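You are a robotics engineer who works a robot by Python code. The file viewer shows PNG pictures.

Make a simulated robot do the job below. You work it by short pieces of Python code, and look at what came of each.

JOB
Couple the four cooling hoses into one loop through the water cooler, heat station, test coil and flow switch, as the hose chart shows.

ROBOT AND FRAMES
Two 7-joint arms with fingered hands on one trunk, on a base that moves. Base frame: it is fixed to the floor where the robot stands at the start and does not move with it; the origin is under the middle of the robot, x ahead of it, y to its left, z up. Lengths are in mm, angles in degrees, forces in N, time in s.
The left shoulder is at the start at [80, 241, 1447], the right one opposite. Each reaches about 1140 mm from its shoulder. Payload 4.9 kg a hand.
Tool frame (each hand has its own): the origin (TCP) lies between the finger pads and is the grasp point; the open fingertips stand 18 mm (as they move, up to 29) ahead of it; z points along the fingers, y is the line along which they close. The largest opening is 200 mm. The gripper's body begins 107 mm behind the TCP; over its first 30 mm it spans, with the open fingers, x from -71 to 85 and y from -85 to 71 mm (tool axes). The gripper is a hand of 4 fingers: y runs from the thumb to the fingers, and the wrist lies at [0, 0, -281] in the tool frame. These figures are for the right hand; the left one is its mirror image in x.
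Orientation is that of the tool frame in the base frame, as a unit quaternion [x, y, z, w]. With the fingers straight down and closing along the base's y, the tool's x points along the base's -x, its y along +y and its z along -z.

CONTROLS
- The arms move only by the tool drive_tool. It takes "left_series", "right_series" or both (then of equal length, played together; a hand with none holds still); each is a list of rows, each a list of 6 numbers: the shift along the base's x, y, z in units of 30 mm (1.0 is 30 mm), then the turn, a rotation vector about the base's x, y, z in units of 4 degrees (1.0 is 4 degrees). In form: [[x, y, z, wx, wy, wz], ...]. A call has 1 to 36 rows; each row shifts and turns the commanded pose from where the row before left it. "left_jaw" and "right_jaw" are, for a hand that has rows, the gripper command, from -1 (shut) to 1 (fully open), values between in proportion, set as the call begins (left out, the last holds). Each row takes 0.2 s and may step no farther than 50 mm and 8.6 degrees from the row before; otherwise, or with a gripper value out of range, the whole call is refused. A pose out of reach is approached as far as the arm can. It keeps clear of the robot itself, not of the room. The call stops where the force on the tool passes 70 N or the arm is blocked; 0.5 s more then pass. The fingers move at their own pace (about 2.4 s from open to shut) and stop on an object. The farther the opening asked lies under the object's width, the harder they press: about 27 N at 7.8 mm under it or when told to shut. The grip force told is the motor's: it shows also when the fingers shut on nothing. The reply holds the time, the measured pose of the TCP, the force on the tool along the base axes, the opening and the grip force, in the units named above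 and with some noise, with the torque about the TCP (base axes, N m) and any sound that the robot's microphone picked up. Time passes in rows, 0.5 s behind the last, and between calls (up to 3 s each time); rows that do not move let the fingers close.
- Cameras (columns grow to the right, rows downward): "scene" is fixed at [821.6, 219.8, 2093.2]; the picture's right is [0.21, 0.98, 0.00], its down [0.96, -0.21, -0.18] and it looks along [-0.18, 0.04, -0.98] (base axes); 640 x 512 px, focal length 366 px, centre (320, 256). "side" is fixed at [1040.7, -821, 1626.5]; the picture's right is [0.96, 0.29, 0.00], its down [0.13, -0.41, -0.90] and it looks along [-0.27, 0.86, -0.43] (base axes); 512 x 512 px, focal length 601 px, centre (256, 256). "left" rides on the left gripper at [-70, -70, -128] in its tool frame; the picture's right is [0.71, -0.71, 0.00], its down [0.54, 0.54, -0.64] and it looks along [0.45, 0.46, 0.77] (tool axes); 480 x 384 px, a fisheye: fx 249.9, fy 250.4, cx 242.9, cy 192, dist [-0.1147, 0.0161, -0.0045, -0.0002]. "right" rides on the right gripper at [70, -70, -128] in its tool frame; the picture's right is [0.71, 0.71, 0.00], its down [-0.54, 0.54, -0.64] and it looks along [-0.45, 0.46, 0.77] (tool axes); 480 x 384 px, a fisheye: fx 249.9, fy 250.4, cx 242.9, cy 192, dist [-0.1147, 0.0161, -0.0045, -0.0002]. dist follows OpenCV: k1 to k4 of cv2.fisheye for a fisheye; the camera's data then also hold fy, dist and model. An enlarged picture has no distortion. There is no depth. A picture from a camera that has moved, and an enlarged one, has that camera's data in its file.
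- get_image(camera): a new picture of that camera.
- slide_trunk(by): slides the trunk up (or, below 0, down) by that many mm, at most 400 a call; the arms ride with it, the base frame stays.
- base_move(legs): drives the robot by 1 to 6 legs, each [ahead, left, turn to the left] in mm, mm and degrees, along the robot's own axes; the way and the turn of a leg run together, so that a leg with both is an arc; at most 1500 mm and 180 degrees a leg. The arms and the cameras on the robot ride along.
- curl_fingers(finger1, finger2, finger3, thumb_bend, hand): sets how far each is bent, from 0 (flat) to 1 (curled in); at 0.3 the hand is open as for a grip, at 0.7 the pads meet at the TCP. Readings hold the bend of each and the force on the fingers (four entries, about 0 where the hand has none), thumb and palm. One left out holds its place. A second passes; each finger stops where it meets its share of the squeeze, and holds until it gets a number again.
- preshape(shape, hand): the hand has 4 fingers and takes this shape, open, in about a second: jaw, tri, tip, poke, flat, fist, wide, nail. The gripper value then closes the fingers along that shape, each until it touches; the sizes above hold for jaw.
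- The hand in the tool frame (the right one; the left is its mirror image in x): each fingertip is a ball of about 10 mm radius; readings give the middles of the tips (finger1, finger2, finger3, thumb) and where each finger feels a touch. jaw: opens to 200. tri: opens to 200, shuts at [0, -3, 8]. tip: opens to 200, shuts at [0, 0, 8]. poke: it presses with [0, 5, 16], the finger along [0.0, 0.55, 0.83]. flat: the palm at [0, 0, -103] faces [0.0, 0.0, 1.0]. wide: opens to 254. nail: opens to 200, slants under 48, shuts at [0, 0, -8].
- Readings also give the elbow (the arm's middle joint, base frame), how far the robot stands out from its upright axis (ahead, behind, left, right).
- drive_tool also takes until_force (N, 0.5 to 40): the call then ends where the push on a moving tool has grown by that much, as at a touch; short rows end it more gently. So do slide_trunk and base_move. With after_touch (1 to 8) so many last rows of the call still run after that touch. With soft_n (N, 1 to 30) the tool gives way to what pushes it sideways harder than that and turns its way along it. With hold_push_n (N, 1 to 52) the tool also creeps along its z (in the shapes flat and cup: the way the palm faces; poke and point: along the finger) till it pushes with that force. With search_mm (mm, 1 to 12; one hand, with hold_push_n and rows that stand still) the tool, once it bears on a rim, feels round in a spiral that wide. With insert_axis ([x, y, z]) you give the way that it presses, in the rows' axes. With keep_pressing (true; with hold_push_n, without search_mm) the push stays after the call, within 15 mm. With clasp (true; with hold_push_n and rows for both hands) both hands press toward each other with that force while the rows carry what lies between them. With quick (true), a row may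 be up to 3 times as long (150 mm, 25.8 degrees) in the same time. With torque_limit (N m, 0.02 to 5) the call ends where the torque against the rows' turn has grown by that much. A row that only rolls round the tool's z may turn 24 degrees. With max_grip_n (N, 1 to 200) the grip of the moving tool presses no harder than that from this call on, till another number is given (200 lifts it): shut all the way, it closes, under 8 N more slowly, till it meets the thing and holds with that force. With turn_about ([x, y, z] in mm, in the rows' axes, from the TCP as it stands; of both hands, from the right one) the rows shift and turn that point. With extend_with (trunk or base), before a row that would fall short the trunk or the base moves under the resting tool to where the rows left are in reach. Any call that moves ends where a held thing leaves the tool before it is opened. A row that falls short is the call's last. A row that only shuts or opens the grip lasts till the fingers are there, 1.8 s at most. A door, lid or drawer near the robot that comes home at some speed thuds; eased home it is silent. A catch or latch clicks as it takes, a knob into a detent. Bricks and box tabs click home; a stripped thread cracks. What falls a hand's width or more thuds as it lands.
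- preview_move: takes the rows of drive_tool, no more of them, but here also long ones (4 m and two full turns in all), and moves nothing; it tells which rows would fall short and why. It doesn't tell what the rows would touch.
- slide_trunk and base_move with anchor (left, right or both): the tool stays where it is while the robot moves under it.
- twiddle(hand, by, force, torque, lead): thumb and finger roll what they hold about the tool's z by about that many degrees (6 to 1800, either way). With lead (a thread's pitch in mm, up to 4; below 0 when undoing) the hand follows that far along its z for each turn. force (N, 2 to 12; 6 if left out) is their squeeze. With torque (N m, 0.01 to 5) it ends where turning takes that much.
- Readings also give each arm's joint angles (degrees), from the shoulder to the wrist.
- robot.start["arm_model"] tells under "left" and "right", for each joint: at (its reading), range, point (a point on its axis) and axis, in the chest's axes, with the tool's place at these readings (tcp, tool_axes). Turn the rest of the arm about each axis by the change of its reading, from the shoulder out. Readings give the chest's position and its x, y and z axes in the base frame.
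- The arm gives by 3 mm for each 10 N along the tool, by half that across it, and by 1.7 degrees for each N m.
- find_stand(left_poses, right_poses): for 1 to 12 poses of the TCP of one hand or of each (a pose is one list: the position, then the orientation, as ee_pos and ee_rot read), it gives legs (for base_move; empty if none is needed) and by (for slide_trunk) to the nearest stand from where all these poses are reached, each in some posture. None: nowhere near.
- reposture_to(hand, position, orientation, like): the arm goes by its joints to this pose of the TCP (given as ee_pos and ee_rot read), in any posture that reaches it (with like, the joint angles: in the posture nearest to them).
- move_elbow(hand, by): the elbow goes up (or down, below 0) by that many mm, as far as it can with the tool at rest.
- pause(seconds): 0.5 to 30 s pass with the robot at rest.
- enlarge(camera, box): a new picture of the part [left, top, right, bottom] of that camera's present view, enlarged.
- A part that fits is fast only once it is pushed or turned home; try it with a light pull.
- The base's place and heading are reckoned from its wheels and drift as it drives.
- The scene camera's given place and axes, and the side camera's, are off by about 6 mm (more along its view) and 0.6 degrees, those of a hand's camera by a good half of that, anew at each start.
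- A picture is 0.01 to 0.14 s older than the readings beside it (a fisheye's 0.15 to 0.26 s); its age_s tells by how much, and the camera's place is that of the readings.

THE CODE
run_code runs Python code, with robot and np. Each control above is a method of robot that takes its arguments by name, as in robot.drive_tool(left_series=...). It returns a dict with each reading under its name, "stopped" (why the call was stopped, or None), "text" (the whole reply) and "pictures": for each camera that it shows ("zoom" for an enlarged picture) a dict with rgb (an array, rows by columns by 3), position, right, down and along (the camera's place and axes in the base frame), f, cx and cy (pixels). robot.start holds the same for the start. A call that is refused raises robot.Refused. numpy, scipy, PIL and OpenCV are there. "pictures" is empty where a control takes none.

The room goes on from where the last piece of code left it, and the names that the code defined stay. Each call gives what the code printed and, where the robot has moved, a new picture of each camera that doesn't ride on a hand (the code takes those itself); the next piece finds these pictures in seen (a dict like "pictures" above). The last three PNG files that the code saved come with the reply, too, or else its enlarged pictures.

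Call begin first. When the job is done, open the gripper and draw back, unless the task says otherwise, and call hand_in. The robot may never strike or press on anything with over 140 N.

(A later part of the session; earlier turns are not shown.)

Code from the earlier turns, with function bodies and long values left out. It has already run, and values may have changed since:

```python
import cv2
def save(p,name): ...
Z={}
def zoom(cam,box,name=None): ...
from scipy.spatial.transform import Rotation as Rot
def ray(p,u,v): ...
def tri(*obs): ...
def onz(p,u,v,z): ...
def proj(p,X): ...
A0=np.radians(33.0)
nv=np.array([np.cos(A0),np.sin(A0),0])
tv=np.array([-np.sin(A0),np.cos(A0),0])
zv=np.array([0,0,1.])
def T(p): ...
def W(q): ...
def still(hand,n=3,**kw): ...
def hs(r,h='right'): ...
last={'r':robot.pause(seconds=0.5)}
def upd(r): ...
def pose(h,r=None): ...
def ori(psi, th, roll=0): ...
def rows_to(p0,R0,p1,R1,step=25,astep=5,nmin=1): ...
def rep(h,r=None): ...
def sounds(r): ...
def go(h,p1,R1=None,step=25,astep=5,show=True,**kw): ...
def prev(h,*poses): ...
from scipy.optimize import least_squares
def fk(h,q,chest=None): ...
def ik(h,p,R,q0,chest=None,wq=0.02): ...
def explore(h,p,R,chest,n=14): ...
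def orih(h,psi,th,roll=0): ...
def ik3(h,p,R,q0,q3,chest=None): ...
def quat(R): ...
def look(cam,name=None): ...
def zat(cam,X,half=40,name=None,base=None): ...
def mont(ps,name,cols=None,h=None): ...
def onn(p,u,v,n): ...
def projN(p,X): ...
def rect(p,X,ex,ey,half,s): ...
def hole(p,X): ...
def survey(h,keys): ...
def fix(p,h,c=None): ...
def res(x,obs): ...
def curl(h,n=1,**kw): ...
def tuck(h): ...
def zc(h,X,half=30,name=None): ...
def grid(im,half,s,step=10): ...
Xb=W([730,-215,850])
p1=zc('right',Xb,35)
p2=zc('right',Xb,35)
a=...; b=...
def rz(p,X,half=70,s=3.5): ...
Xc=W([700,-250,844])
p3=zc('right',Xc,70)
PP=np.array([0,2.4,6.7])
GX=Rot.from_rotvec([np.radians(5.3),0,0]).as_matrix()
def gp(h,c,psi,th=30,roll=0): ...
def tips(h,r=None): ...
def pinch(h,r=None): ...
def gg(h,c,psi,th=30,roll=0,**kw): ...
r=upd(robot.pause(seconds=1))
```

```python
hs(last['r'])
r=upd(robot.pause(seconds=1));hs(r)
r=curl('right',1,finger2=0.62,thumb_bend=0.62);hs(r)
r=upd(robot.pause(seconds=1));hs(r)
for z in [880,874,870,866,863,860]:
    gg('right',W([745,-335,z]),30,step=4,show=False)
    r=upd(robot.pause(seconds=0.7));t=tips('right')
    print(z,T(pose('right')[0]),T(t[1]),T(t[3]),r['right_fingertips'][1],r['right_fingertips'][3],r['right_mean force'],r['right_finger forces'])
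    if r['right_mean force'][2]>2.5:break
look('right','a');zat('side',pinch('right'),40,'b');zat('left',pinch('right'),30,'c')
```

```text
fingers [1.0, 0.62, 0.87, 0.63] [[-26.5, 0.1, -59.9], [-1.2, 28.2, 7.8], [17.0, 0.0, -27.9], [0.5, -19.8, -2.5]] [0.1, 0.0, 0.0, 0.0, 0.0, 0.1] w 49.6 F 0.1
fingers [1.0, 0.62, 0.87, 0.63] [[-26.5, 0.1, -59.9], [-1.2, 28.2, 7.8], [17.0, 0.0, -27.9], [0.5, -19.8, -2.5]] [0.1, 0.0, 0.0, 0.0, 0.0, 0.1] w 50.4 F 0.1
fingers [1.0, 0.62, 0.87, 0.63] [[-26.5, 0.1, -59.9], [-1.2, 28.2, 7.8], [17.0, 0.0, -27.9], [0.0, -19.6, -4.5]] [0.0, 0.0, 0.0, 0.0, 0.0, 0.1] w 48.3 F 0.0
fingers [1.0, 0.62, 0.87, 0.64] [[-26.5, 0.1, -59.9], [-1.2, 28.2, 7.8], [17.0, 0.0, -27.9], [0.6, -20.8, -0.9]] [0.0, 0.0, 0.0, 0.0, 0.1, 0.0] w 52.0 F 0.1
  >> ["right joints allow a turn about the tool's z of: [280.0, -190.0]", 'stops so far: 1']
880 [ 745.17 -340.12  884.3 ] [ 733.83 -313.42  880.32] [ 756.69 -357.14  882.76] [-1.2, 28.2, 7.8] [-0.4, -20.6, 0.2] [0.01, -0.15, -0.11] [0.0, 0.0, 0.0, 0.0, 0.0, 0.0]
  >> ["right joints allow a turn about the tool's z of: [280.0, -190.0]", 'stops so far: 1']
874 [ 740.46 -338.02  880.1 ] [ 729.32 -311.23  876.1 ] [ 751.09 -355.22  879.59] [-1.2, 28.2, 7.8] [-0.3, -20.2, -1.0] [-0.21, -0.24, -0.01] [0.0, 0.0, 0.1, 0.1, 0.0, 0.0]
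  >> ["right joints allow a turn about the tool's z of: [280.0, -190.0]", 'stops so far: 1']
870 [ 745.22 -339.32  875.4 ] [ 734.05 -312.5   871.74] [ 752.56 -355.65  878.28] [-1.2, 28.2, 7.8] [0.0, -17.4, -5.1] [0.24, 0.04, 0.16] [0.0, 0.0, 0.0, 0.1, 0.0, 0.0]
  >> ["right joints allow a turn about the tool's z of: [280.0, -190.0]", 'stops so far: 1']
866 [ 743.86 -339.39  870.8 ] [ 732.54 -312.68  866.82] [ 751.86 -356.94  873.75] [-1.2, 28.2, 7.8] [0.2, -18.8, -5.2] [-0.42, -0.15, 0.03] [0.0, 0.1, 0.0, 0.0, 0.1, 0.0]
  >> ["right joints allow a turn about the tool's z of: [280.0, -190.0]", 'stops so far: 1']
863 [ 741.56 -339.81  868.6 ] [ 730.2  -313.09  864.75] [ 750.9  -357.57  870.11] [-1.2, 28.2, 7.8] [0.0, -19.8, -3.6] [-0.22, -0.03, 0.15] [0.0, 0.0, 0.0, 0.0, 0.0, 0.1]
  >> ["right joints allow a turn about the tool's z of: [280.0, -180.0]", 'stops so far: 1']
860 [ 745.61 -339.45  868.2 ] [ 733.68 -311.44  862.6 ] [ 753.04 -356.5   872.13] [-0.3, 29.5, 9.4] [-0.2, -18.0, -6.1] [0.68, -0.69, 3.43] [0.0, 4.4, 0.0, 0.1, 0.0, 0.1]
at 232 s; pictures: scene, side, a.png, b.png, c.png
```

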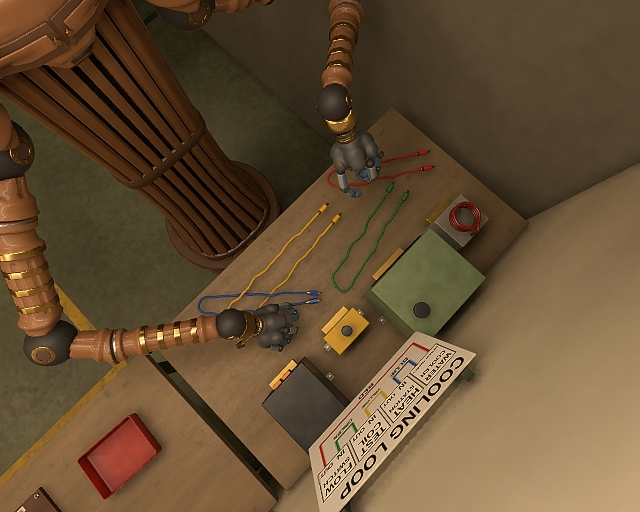

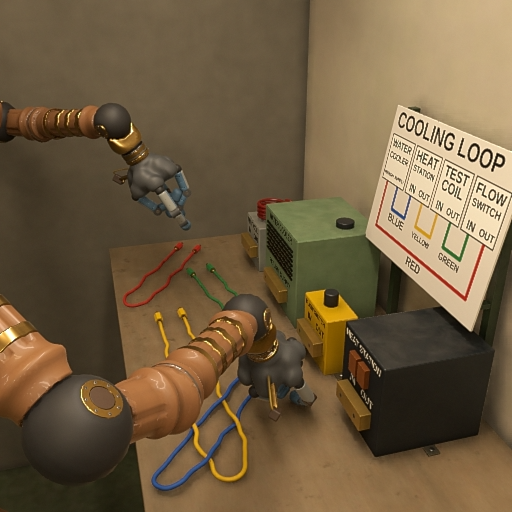

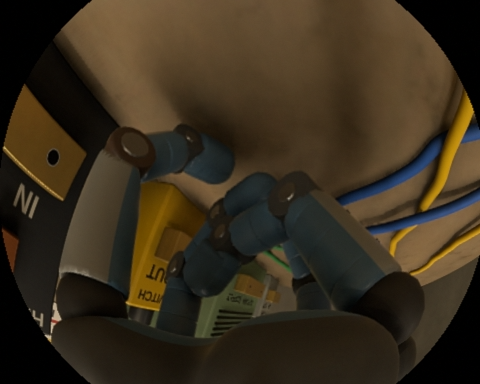

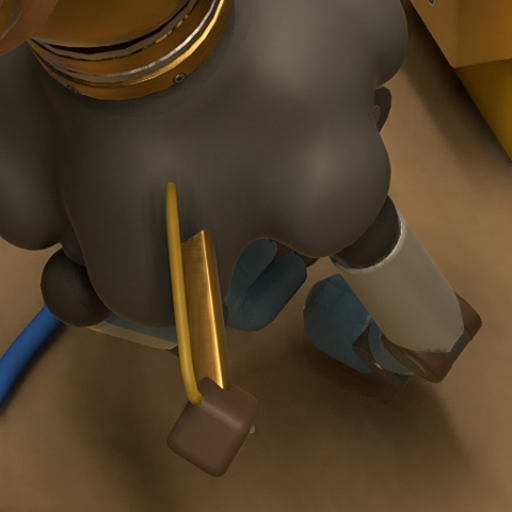

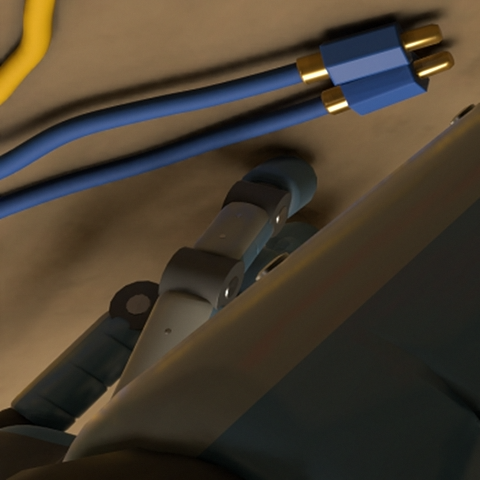

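```python
def sounds(r):
    ks=[l for l in r['text'].split('\n') if not any(l.startswith(x) for x in('t:','left_','right_','trunk travel','robot x','stands out','chest ','left joints allow','right joints allow','stops so far'))]
    if ks: print('  >>',ks)
gg('right',W([745,-335,930]),30)
for i in range(4):
    r=upd(robot.pause(seconds=0.5));print(T(pose('right')[0]),r['right_fingertips'][3],r['right_bend'])
for b in [0.5,0.4,0.5,0.55,0.6,0.62,0.62,0.64,0.66,0.62]:
    curl('right',1,thumb_bend=b);r=upd(robot.pause(seconds=0.7));print(b,T(pose('right')[0]),r['right_fingertips'][3],r['right_bend'])
look('right','a')
```

```text
right t 233.3 TCP(ntz) [ 744.05 -338.56  934.2 ] F [-0.3  -0.28 -0.3 ] elb [ 384.59 -759.13 1232.3 ] q [  53.   63. -105.  107.   49.  -56.  -59.] stop None
[ 743.96 -338.5   933.8 ] [-0.3, -20.4, -0.8] [1.0, 0.62, 0.87, 0.63]
[ 743.96 -338.5   933.7 ] [0.2, -21.5, -2.0] [1.0, 0.62, 0.87, 0.63]
[ 743.96 -338.5   933.7 ] [-0.3, -18.1, -5.9] [1.0, 0.62, 0.87, 0.63]
[ 743.96 -338.5   933.7 ] [-0.3, -18.1, -5.9] [1.0, 0.62, 0.87, 0.63]
0.5 [ 743.96 -338.5   933.7 ] [-0.6, -53.6, 5.2] [1.0, 0.62, 0.87, 0.5]
0.4 [ 743.96 -338.5   933.7 ] [-0.5, -84.7, 8.7] [1.0, 0.62, 0.87, 0.41]
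0.5 [ 743.96 -338.5   933.7 ] [0.8, -54.6, 5.7] [1.0, 0.62, 0.87, 0.5]
0.55 [ 743.96 -338.5   933.7 ] [-0.3, -42.9, 5.1] [1.0, 0.62, 0.87, 0.55]
0.6 [ 743.96 -338.5   933.7 ] [0.1, -31.0, 5.4] [1.0, 0.62, 0.87, 0.6]
0.62 [ 743.96 -338.5   933.7 ] [-0.1, -25.2, 5.8] [1.0, 0.62, 0.87, 0.63]
0.62 [ 743.96 -338.5   933.7 ] [-0.1, -25.2, 5.8] [1.0, 0.62, 0.87, 0.63]
0.64 [ 743.96 -338.5   933.7 ] [0.1, -21.0, 5.6] [1.0, 0.62, 0.87, 0.65]
0.66 [ 743.96 -338.5   933.7 ] [0.5, -15.4, 4.7] [1.0, 0.62, 0.87, 0.68]
0.62 [ 744.05 -338.56  933.7 ] [0.0, -25.3, 5.2] [1.0, 0.62, 0.87, 0.63]
at 252 s; pictures: scene, side, a.png
```

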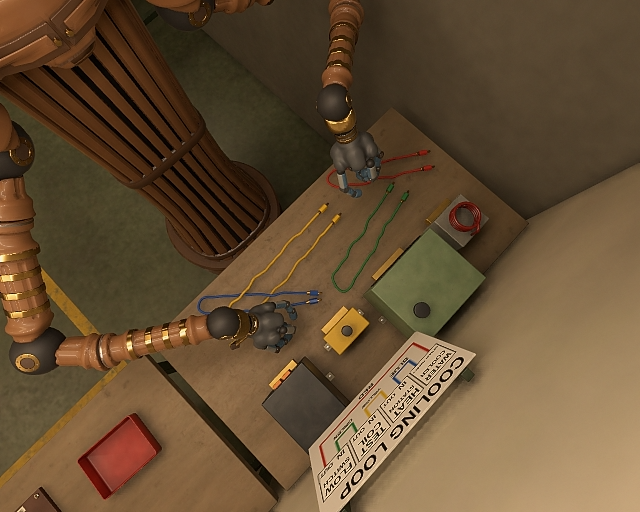

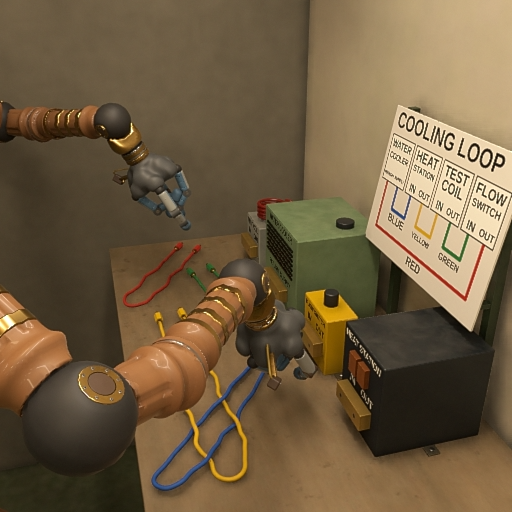

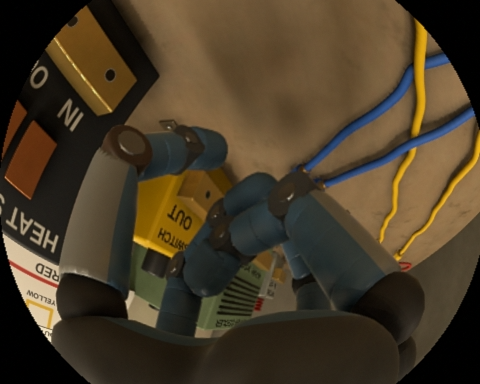

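```python
CMD={h:pose(h) for h in('left','right')}
def go(h,p1,R1=None,step=25,astep=5,show=True,tail=0,**kw):
    p0,R0=CMD[h]
    if R1 is None:R1=R0
    rows=rows_to(p0,R0,p1,R1,step,astep)+[[0]*6]*tail
    for i in range(0,len(rows),36):
        r=upd(robot.drive_tool(**{h+'_series':rows[i:i+36]},**kw));sounds(r)
        if r['stopped']:break
    pm,Rm=pose(h)
    if r['stopped'] or 'out of reach' in r['text'] or 'short' in r['text'] or any(k in kw for k in('hold_push_n','soft_n')): CMD[h]=(pm,Rm)
    else: CMD[h]=(np.array(p1,float),R1)
    if show:
        print(h,'t',r['t'],'pinch',T(pinch(h)),'err',T(pm-p1),round(np.degrees(Rot.from_matrix(Rm@R1.T).magnitude()),1),'F',T(r[h+'_ft_force']),'elb',T(r[h+'_elbow']).round(),'q',np.array(r[h+'_joint angles']).round())
    return r
def settle(h,gain=1.0):
    # remove the standing offset between commanded and measured pose
    r=upd(robot.pause(seconds=0.5));pm,Rm=pose(h);p,R=CMD[h]
    row=list(map(float,np.r_[gain*(p-pm)/30,gain*np.degrees(Rot.from_matrix(R@Rm.T).as_rotvec())/4]))
    r=upd(robot.drive_tool(**{h+'_series':[row,[0]*6]}));pm2,Rm2=pose(h);print('settle',T(pm-p),'->',T(pm2-p),round(np.degrees(Rot.from_matrix(Rm2@R.T).magnitude()),2))
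gg('right',W([730,-330,960]),30,25)
gg('left',W([700,-50,980]),-45,25)
upd(robot.pause(seconds=0.7))
Xb=W([735,-213,858])
p1=zc('right',Xb,28);p2=zc('left',Xb,28)
mont([cv2.resize(p['rgb'],None,fx=1.5,fy=1.5) for p in(p1,p2)],'a');mont([look('right'),look('left')],'b')
```

```text
right t 253.2 pinch [ 728.96 -328.76  959.88] err [-0.7   1.13 -0.05] 0.6 F [-0.68  0.8   1.  ] elb [ 406. -761. 1267.] q [  50.   67. -103.  110.   55.  -62.  -58.]
left t 256.3 pinch [701.91 -50.99 981.91] err [ 2.2  -1.46  1.95] 0.1 F [ 0.16  0.25 -0.9 ] elb [ 359.  366. 1284.] q [  63.   70. -103.  113.   68.  -61.  -82.]
at 257 s; pictures: scene, side, a.png, b.png
```

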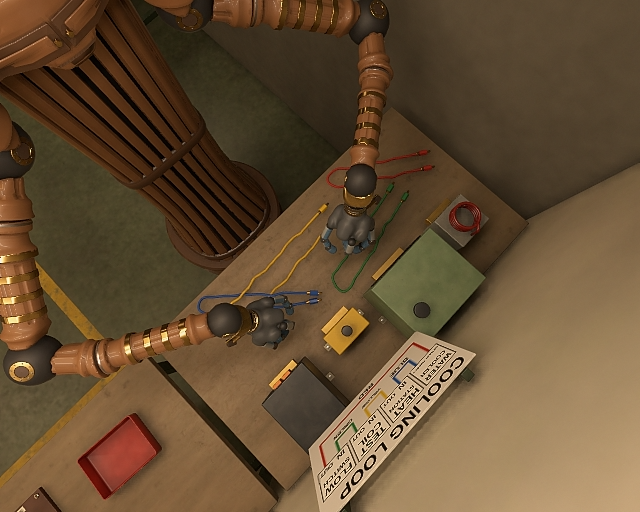

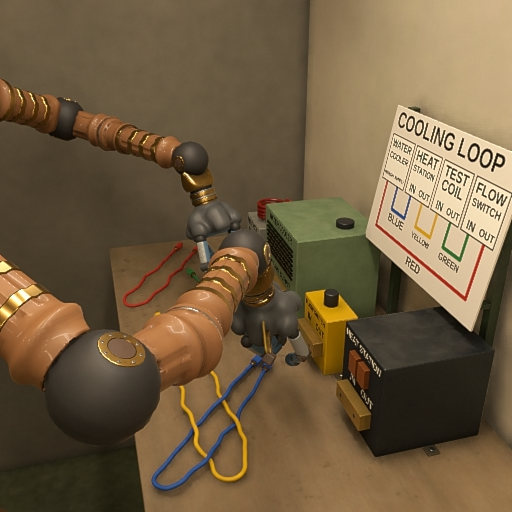

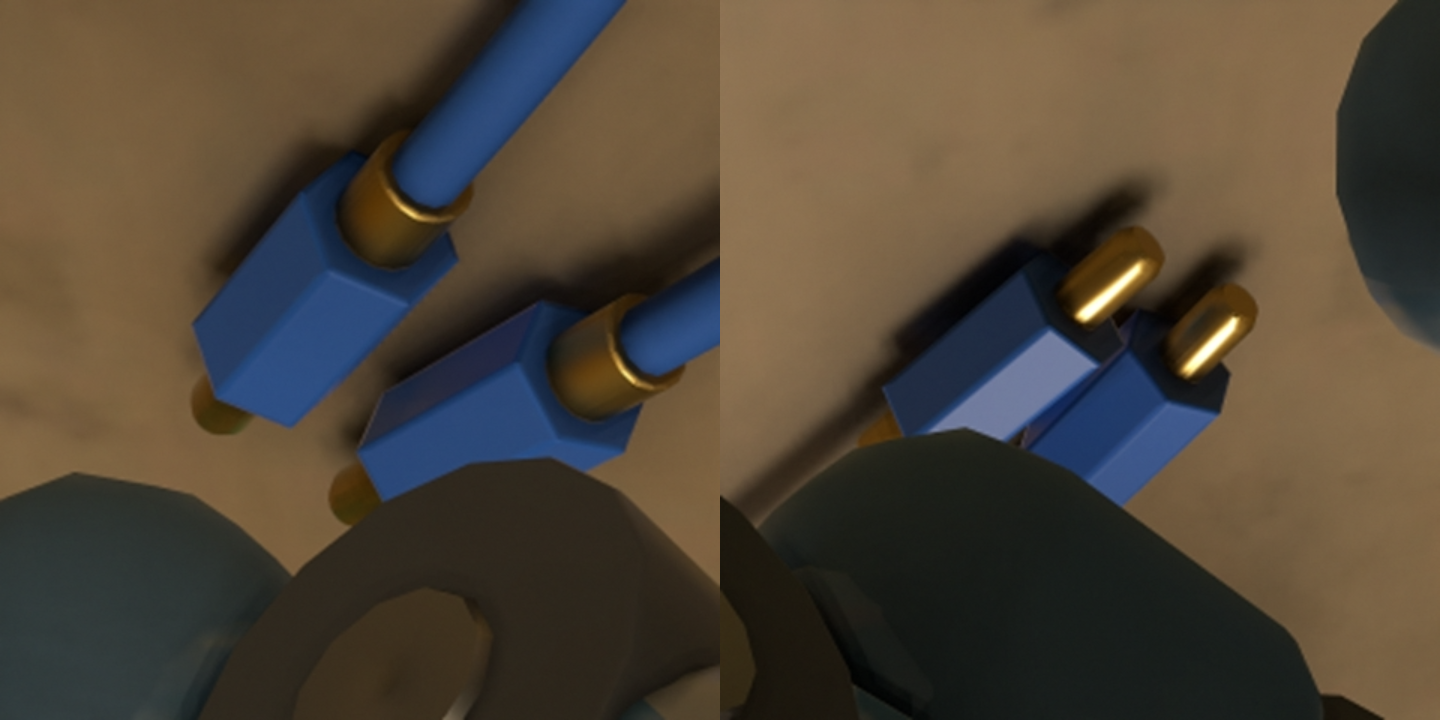

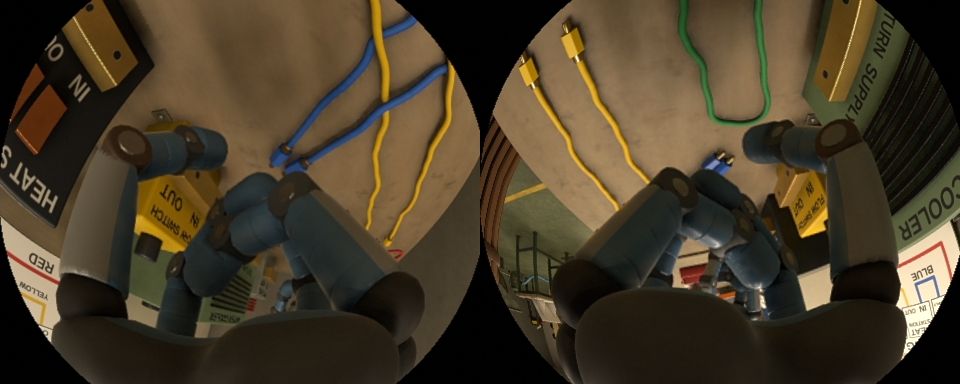

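```python
def frame(psi,pitch=0,roll=0):
    p=A0+np.radians(psi);a=np.array([np.cos(p),np.sin(p),0]);y=np.cross(zv,a)
    return np.stack([a,y,zv],1)@Rot.from_euler('YX',[-pitch,roll],degrees=True).as_matrix()
def hv(x,end,k): # k*60deg from left, over the top
    return x[:3]+frame(*x[3:6])@np.array([end*x[6]/2,x[7]*np.cos(k*np.pi/3),x[7]*np.sin(k*np.pi/3)])
ob=[(p1,215,396,1,2),(p1,290,427,1,1),(p1,332,268,-1,2),(p1,408,305,-1,1),(p1,192,324,1,3),(p1,303,192,-1,3),(p1,458,259,-1,0),(p2,452,400,1,1),(p2,502,413,1,2),(p2,406,349,1,0),(p2,509,372,1,3)]
s=least_squares(lambda x:np.concatenate([proj(p,hv(x,e,k))-np.array([u,v])/1.5 for p,u,v,e,k in ob]),np.r_[W([744,-220,856]),55,0,0,28,9])
print(T(s.x[:3]),s.x[3:],s.fun.round(1))
xB2=s.x;a=frame(*xB2[3:6])[:,0]
def along(p,u,v,c,a):
    o,d=ray(p,u,v);s=np.linalg.lstsq(np.stack([a,-d],1),o-c,rcond=None)[0];return s[0],np.linalg.norm(c+a*s[0]-o-d*s[1])
print('tip',along(p2,(1240-720)/1.5,298/1.5,xB2[:3],a),'ring',along(p1,430/1.5,175/1.5,xB2[:3],a))
Xc=W([700,-250,852]);mont([rz(zc('right',Xc,70),Xc),rz(zc('left',Xc,60),Xc)],'a')
```

```text
[ 738.63 -228.9   855.45] [54.9  -1.04  0.29 28.16  9.32] [ 2.  -0.2  1.2 -0.4 -2.   1.   0.5 -1.   2.  -0.7 -0.  -0.3  1.5  0.4  0.2  0.8  0.9 -0.4  3.2 -0.1  2.4  0.4]
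tip (np.float64(27.981620713126045), np.float64(0.41926776836444324)) ring (np.float64(-24.324045612875473), np.float64(0.22339700216311778))
at 257 s; pictures: a.png
```

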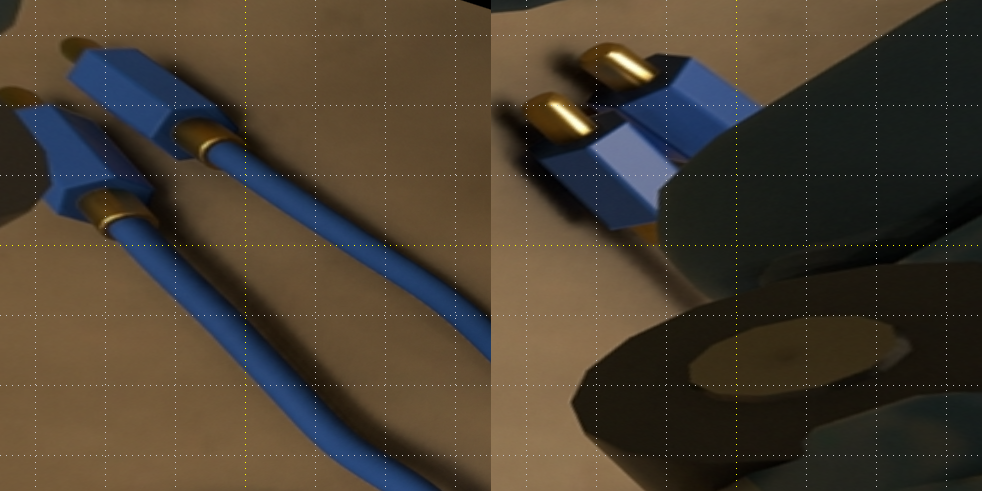

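```python
def viewpose(h,X,psi,th,d):
    R=orih(h,psi,th);sx=1 if h=='left' else -1
    dv=R@np.array([sx*0.14,0.15,0.98]);cam=np.array(X)-d*dv
    return cam-R@np.array([-sx*70,-70,-128]),R
def circ(im,p,X,rad,col=(255,0,255)):
    d=np.array(X)-p['position'];d/=np.linalg.norm(d);e1=np.cross(d,[0.1,0.2,1]);e1/=np.linalg.norm(e1);e2=np.cross(d,e1)
    an=np.linspace(0,2*np.pi,40);u,v=projN(p,np.array(X)+rad*(np.cos(an)[:,None]*e1+np.sin(an)[:,None]*e2))
    for a,b in zip(u,v): cv2.circle(im,(int(round(a)),int(round(b))),1,col,-1)
gg('right',W([700,-300,930]),80,30)
vp=viewpose('left',pinch('right'),-80,55,330);print(T(vp[0]));prev('left',vp)
go('left',*vp);upd(robot.pause(seconds=0.7))
ims=[]
for h in('left','right'):
    p=zc(h,pinch('right'),40 if h=='left' else 70);im=p['rgb'].copy()
    for t in tips('right')[[1,3]]:circ(im,p,t,10)
    ims.append(cv2.resize(im,None,fx=1.5,fy=1.5))
mont(ims,'a')
```

```text
right t 259.6 pinch [ 699.45 -301.13  929.03] err [-0.26 -0.97 -0.89] 0.4 F [ 0.08  0.67 -0.5 ] elb [ 424. -747. 1272.] q [  47.   68. -104.   96.   88.  -56. -128.]
[ 653.83 -160.5  1060.6 ]
every row is in reach
left fingertips at the last pose, as now bent (base frame): [[610.0, 247.0, 1115.0], [613.0, 193.0, 1055.0], [612.0, 245.0, 1061.0], [659.0, 239.0, 1057.0]]
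left t 261.8 pinch [ 653.45 -165.76 1055.45] err [ 0.94  0.11 -1.  ] 0.5 F [-0.21 -1.06  0.9 ] elb [ 314.  355. 1221.] q [  68.   60. -101.  115.   92.  -48. -133.]
at 262 s; pictures: scene, side, a.png
```

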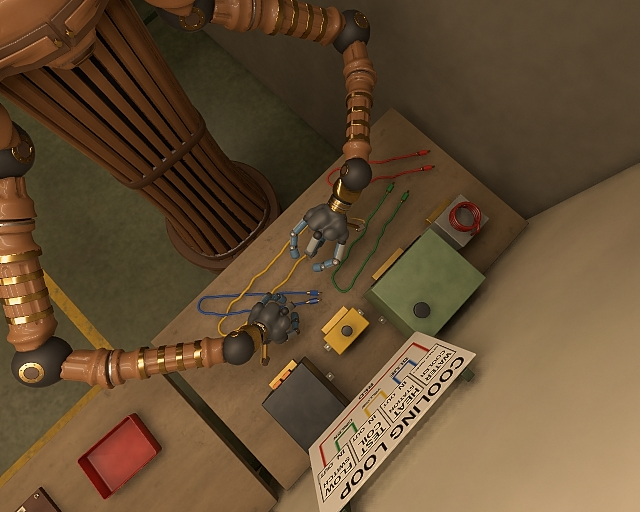

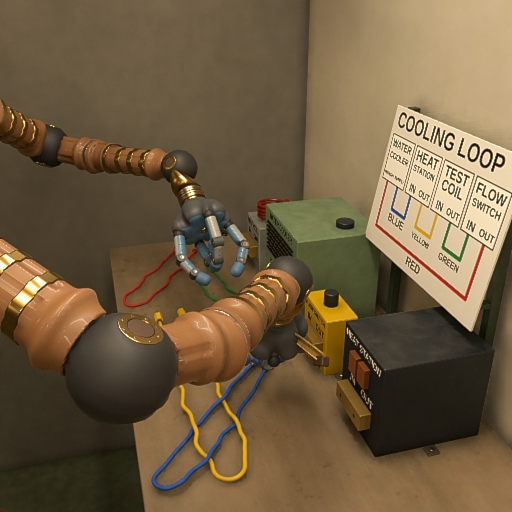

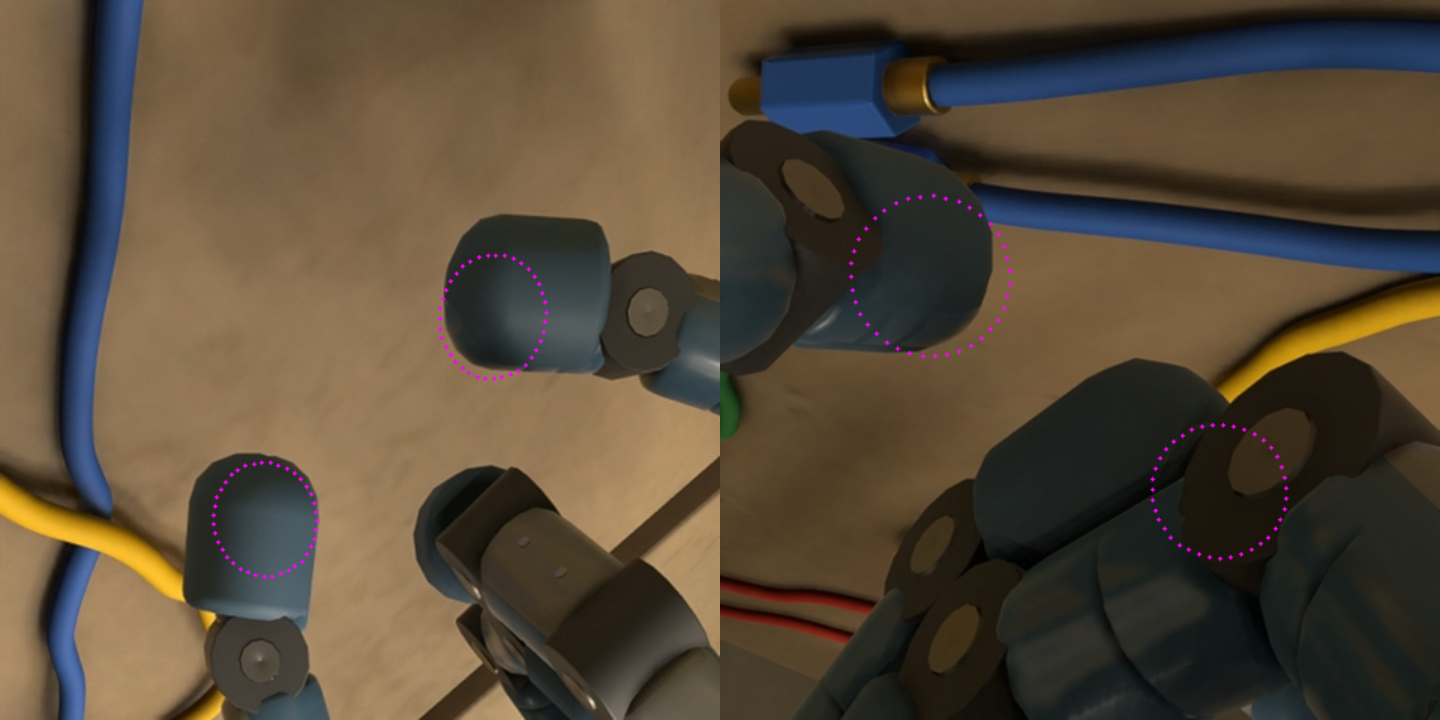

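```python
vp=viewpose('left',W([720,-230,855]),-70,62,400);print(T(vp[0]))
go('left',*vp)
curl('right',1,finger2=0.62,thumb_bend=0.60);upd(robot.pause(seconds=0.5))
def f2pose(h,X,psi,th,roll):
    R=orih(h,psi,th,roll)@GX.T
    return np.array(X)-R@np.array(last['r'][h+'_fingertips'][1]),R
X0=W([698,-252,895]);go('right',*f2pose('right',X0,50,25,-6));settle('right')
go('right',*f2pose('right',W([698,-252,872]),50,25,-6),step=8)
upd(robot.pause(seconds=0.5));print([T(x) for x in tips('right')[[1,3]]])
mont([zc('left',W([710,-240,860]),45),zc('right',W([710,-240,860]),90)],'a')
```

```text
[633.13 -20.56 991.3 ]
left t 264.4 pinch [635.05 -24.47 985.81] err [ 2.19  2.05 -2.  ] 0.1 F [ 0.22 -0.03 -0.1 ] elb [ 158.  361. 1162.] q [  92.   52. -108.  110.  103.  -50. -156.]
right t 267.8 pinch [ 721.39 -269.3   898.06] err [-0.2   1.55  0.66] 0.1 F [-0.08 -0.31  0.8 ] elb [ 434. -715. 1248.] q [  43.   65. -107.  103.   54.  -57.  -74.]
settle [-0.34  1.52  0.56] -> [-0.38  0.35 -1.14] 0.15
right t 269.7 pinch [ 721.94 -270.85  873.26] err [ 0.34  0.   -1.14] 0.1 F [-0.01 -1.66 -0.7 ] elb [ 433. -711. 1239.] q [  43.   64. -108.  100.   53.  -55.  -76.]
[array([ 698.26, -252.1 ,  870.89]), array([ 745.51, -289.76,  875.63])]
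at 270 s; pictures: scene, side, a.png
```

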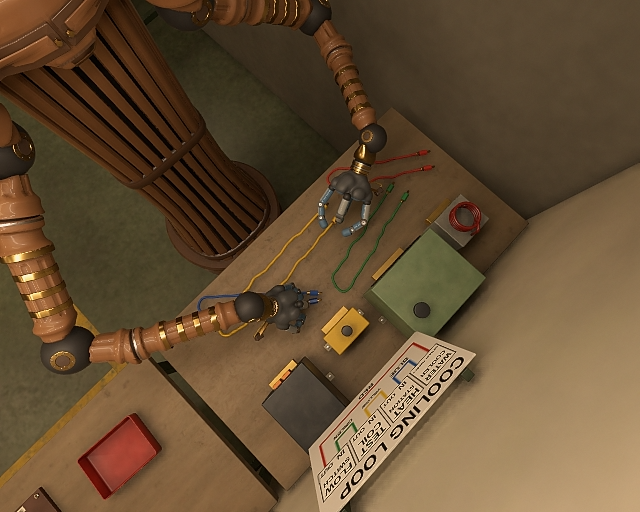

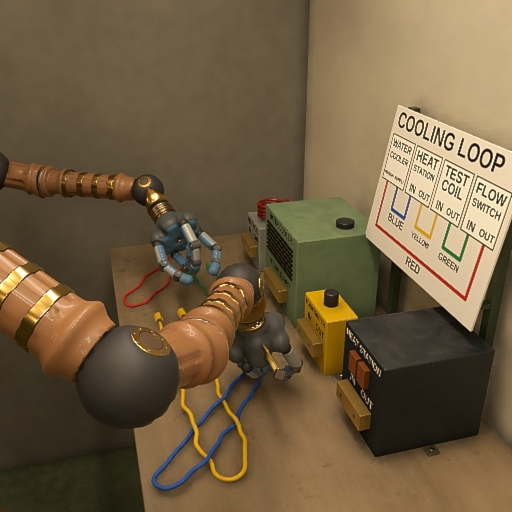

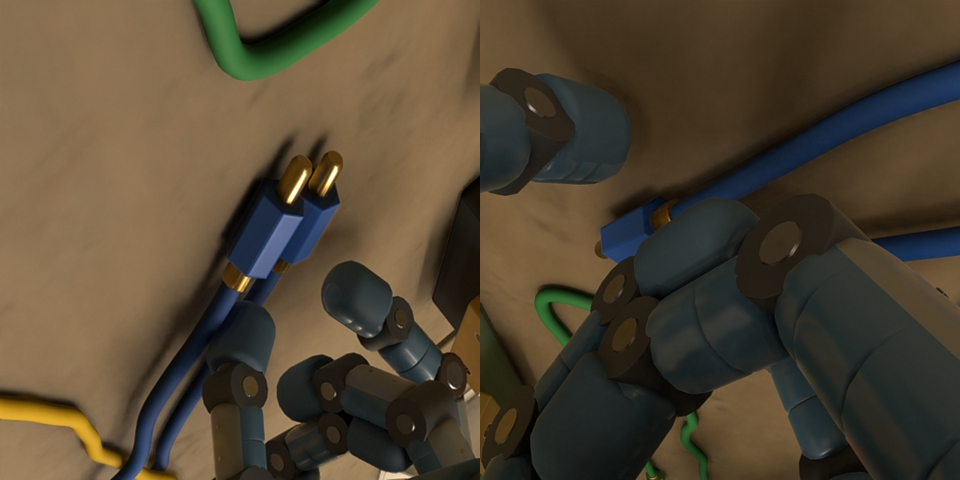

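```python
def rel(h,d,**kw): return go(h,CMD[h][0]+W(d),CMD[h][1],**kw)
r=rel('right',[0,0,-10],step=1.5,until_force=2.5);print(T(tips('right')[1]))
rel('right',[0,0,1.2]);print(T(tips('right')[1]))
ims=[zc('left',W([710,-240,860]),45)]
rel('right',[-10,32,0],step=4,until_force=6)
ims.append(zc('left',W([710,-240,860]),45))
rel('right',[34,-40,0],step=4,until_force=6)
ims.append(zc('left',W([710,-240,860]),45));hs(last['r'])
rel('right',[-5,5,60]);mont(ims,'a')
```

```text
>> ["stopped in row 7 (right hand): the force on the tool changed by as much as was asked; the commanded pose now lies on the row's line, as far along as the tool got"]
right t 272.4 pinch [ 721.83 -271.88  864.46] err [-0.56 -0.84  0.16] 0.2 F [-0.49 -0.75  2.2 ] elb [ 432. -709. 1232.] q [  43.   63. -108.  100.   52.  -54.  -76.]
[ 698.99 -253.25  862.02]
right t 273.1 pinch [ 721.2  -270.5   864.61] err [ 0.74  0.95 -0.9 ] 0.1 F [-0.11  0.19 -0.3 ] elb [ 432. -706. 1235.] q [  43.   63. -108.  100.   52.  -54.  -76.]
[ 697.   -251.44  861.98]
right t 275.5 pinch [ 711.98 -239.45  865.1 ] err [ 0.01  0.72 -0.6 ] 0.2 F [-0.66 -0.29  1.3 ] elb [ 441. -690. 1225.] q [  40.   62. -108.  100.   50.  -56.  -72.]
right t 278.6 pinch [ 745.06 -279.76  866.65] err [ 0.12 -0.03  0.6 ] 0.3 F [-0.54 -0.84  0.  ] elb [ 437. -704. 1238.] q [  42.   64. -107.   96.   55.  -53.  -79.]
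fingers [1.0, 0.62, 0.87, 0.61] [[-26.5, 0.1, -59.9], [0.3, 30.7, 7.6], [17.0, 0.0, -27.9], [-0.3, -29.9, 4.6]] [0.0, 0.0, 0.0, 0.0, 0.0, 0.0] w 60.9 F 0.1
right t 279.6 pinch [ 739.91 -276.29  924.65] err [-0.03 -1.57 -1.4 ] 0.2 F [-0.14  0.33  0.2 ] elb [ 442. -719. 1265.] q [  42.   67. -105.  102.   57.  -58.  -76.]
at 280 s; pictures: scene, side, a.png
```

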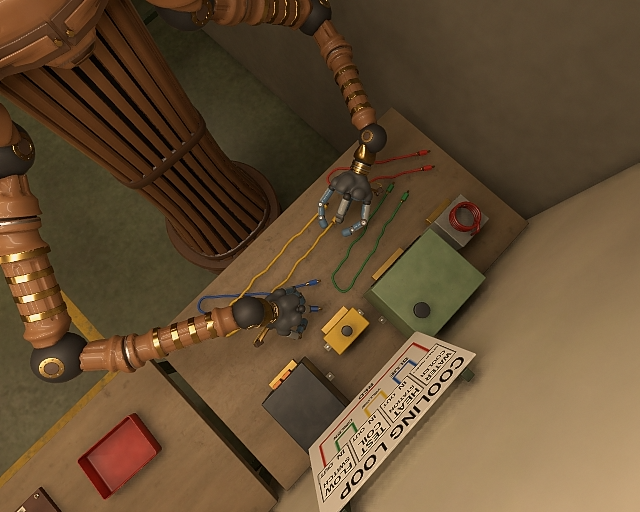

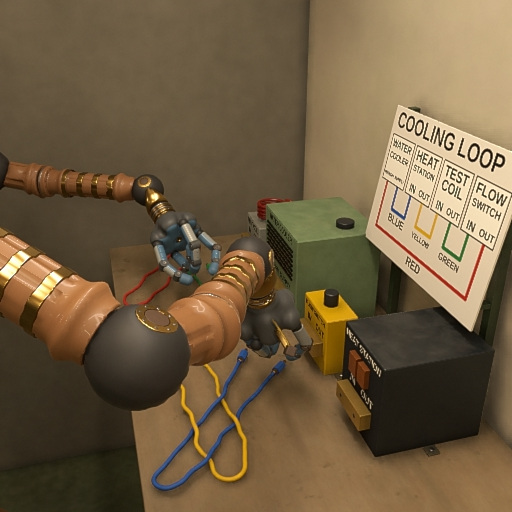

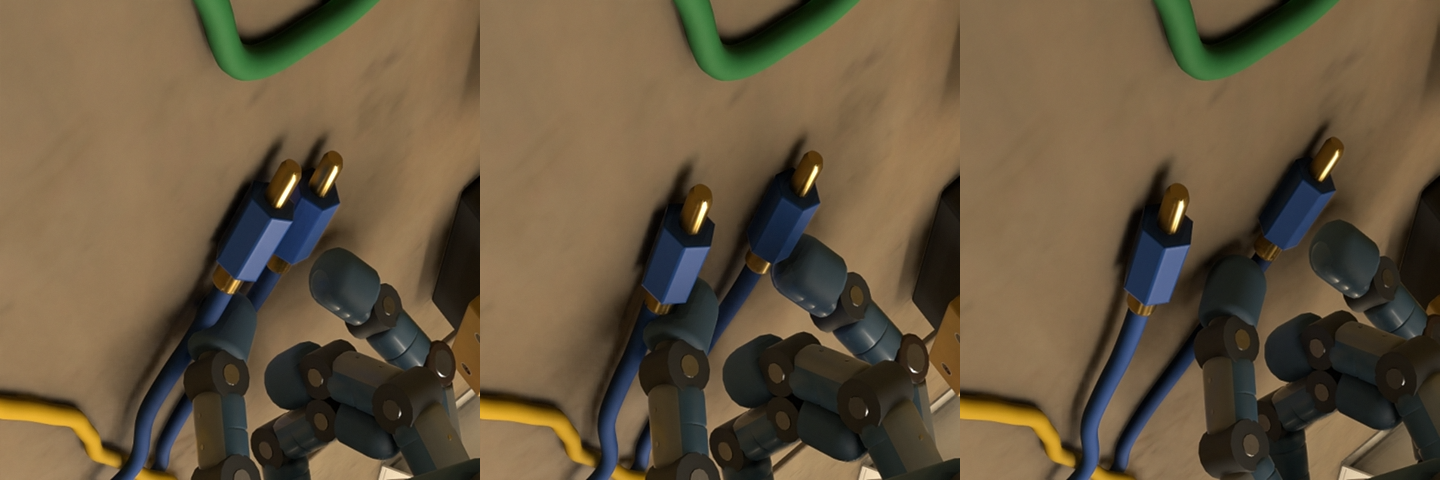

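```python
def draw(im,p,c,psi,pitch=0,roll=0,col=(255,0,255),k=1.0):
    F=frame(psi,pitch,roll);c=np.array(c,float)
    def ln(a,b):
        u,v=projN(p,np.array([c+F@a,c+F@b]));cv2.line(im,(int(u[0]*k*16),int(v[0]*k*16)),(int(u[1]*k*16),int(v[1]*k*16)),col,1,cv2.LINE_AA,4)
    V=[np.array([0,9.3*np.cos(i*np.pi/3),9.3*np.sin(i*np.pi/3)]) for i in range(7)];e=np.array([14.,0,0])
    for i in range(6): ln(V[i]+e,V[i+1]+e);ln(V[i]-e,V[i+1]-e);ln(V[i]+e,V[i]-e)
    for x,r in((-24,5.6),(25,3.9)):
        C=[np.array([x,r*np.cos(i*np.pi/8),r*np.sin(i*np.pi/8)]) for i in range(17)]
        for i in range(16): ln(C[i],C[i+1])
    ln(np.array([14.,0,0]),np.array([28.,0,0]))
    return im
def ov(p,c,psi,pitch=0,roll=0,k=1.4): return draw(cv2.resize(p['rgb'],None,fx=k,fy=k),p,c,psi,pitch,roll,k=k)
def rg(p,X,half=40,s=6): return grid(rect(p,X,-tv,-nv,half,s),half,s,10)
gg('right',W([735,-265,910]),50,25);upd(robot.pause(seconds=0.7))
Xc=W([760,-250,855.5]);p1=zc('right',Xc,45);p2=zc('left',Xc,25)
mont([rg(p1,Xc),rg(p2,Xc),p1],'a')
```

```text
right t 280.4 pinch [ 735.9  -267.49  908.73] err [-0.57 -1.05 -1.65] 0.3 F [-0.15  0.69  0.5 ] elb [ 442. -714. 1250.] q [  42.   66. -104.   98.   64.  -55.  -81.]
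at 281 s; pictures: scene, side, a.png
```

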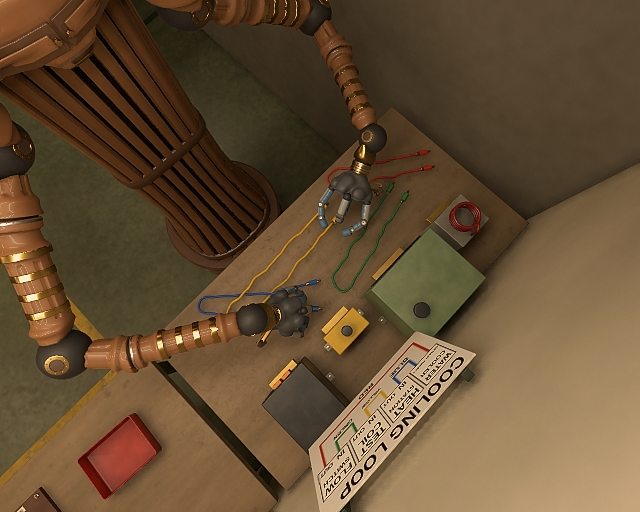

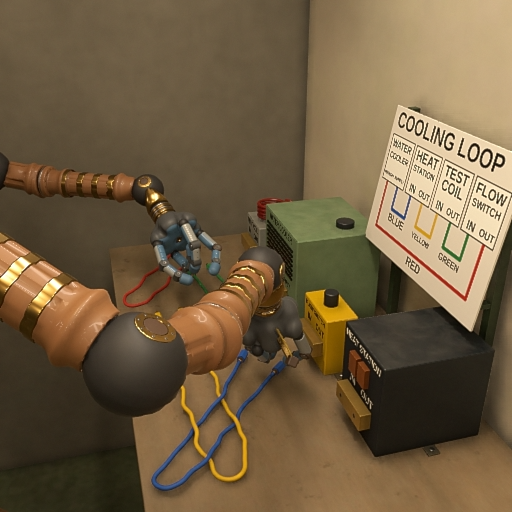

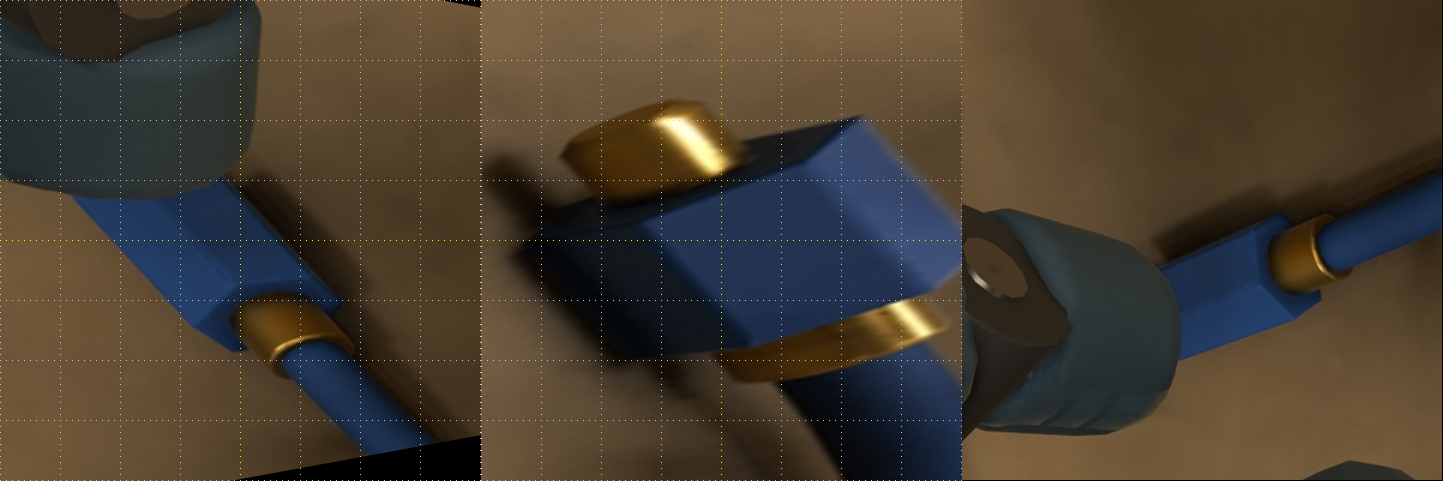

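```python
def av(psi): return frame(psi)[:,0]
c=W([757.5,-246.2,855.5]);psi=42
curl('right',1,finger2=0.62,thumb_bend=0.62)
g=c-3*av(psi)
gg('right',g+[0,0,35],psi,30);settle('right')
gg('right',g+[0,0,13],psi,30,step=6)
print([T(x) for x in tips('right')[[1,3]]])
r=rel('right',[0,0,-9],step=1.2,until_force=2)
upd(robot.pause(seconds=0.5));print([T(x) for x in tips('right')[[1,3]]],last['r']['right_mean force']);hs(last['r'])
p1=zc('right',c,50);p2=zc('left',c,28)
mont([ov(p1,c,psi),ov(p2,c,psi)],'a')
```

```text
right t 282.7 pinch [ 754.84 -249.3   891.62] err [-0.24 -1.15  0.91] 0.5 F [-0.41 -0.45  0.3 ] elb [ 430. -701. 1220.] q [  42.   61. -103.   97.   55.  -52.  -72.]
settle [-0.49 -1.34  0.81] -> [-0.12  0.33 -0.79] 0.17
right t 285.0 pinch [ 754.04 -247.68  868.32] err [-1.09  0.48 -0.39] 0.2 F [-0.39  0.13  0.9 ] elb [ 425. -692. 1205.] q [  42.   59. -104.   95.   53.  -50.  -72.]
[array([ 734.48, -227.44,  869.46]), array([ 773.6 , -267.92,  867.17])]
  >> ["stopped in row 6 (right hand): the force on the tool changed by as much as was asked; the commanded pose now lies on the row's line, as far along as the tool got"]
right t 286.6 pinch [ 753.78 -247.67  865.47] err [0.91 0.26 3.91] 0.2 F [-0.75  0.49  0.6 ] elb [ 425. -691. 1207.] q [  42.   59. -104.   94.   53.  -50.  -73.]
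[array([ 736.34, -227.69,  864.96]), array([ 767.9 , -267.58,  869.99])] [0.01, 0.17, -0.27]
fingers [1.0, 0.62, 0.87, 0.63] [[-26.5, 0.1, -59.9], [0.3, 30.7, 7.6], [17.0, 0.0, -27.9], [0.5, -19.3, -3.0]] [0.0, 0.0, 0.1, 0.1, 0.0, 0.0] w 50.0 F 0.0
at 287 s; pictures: scene, side, a.png
```

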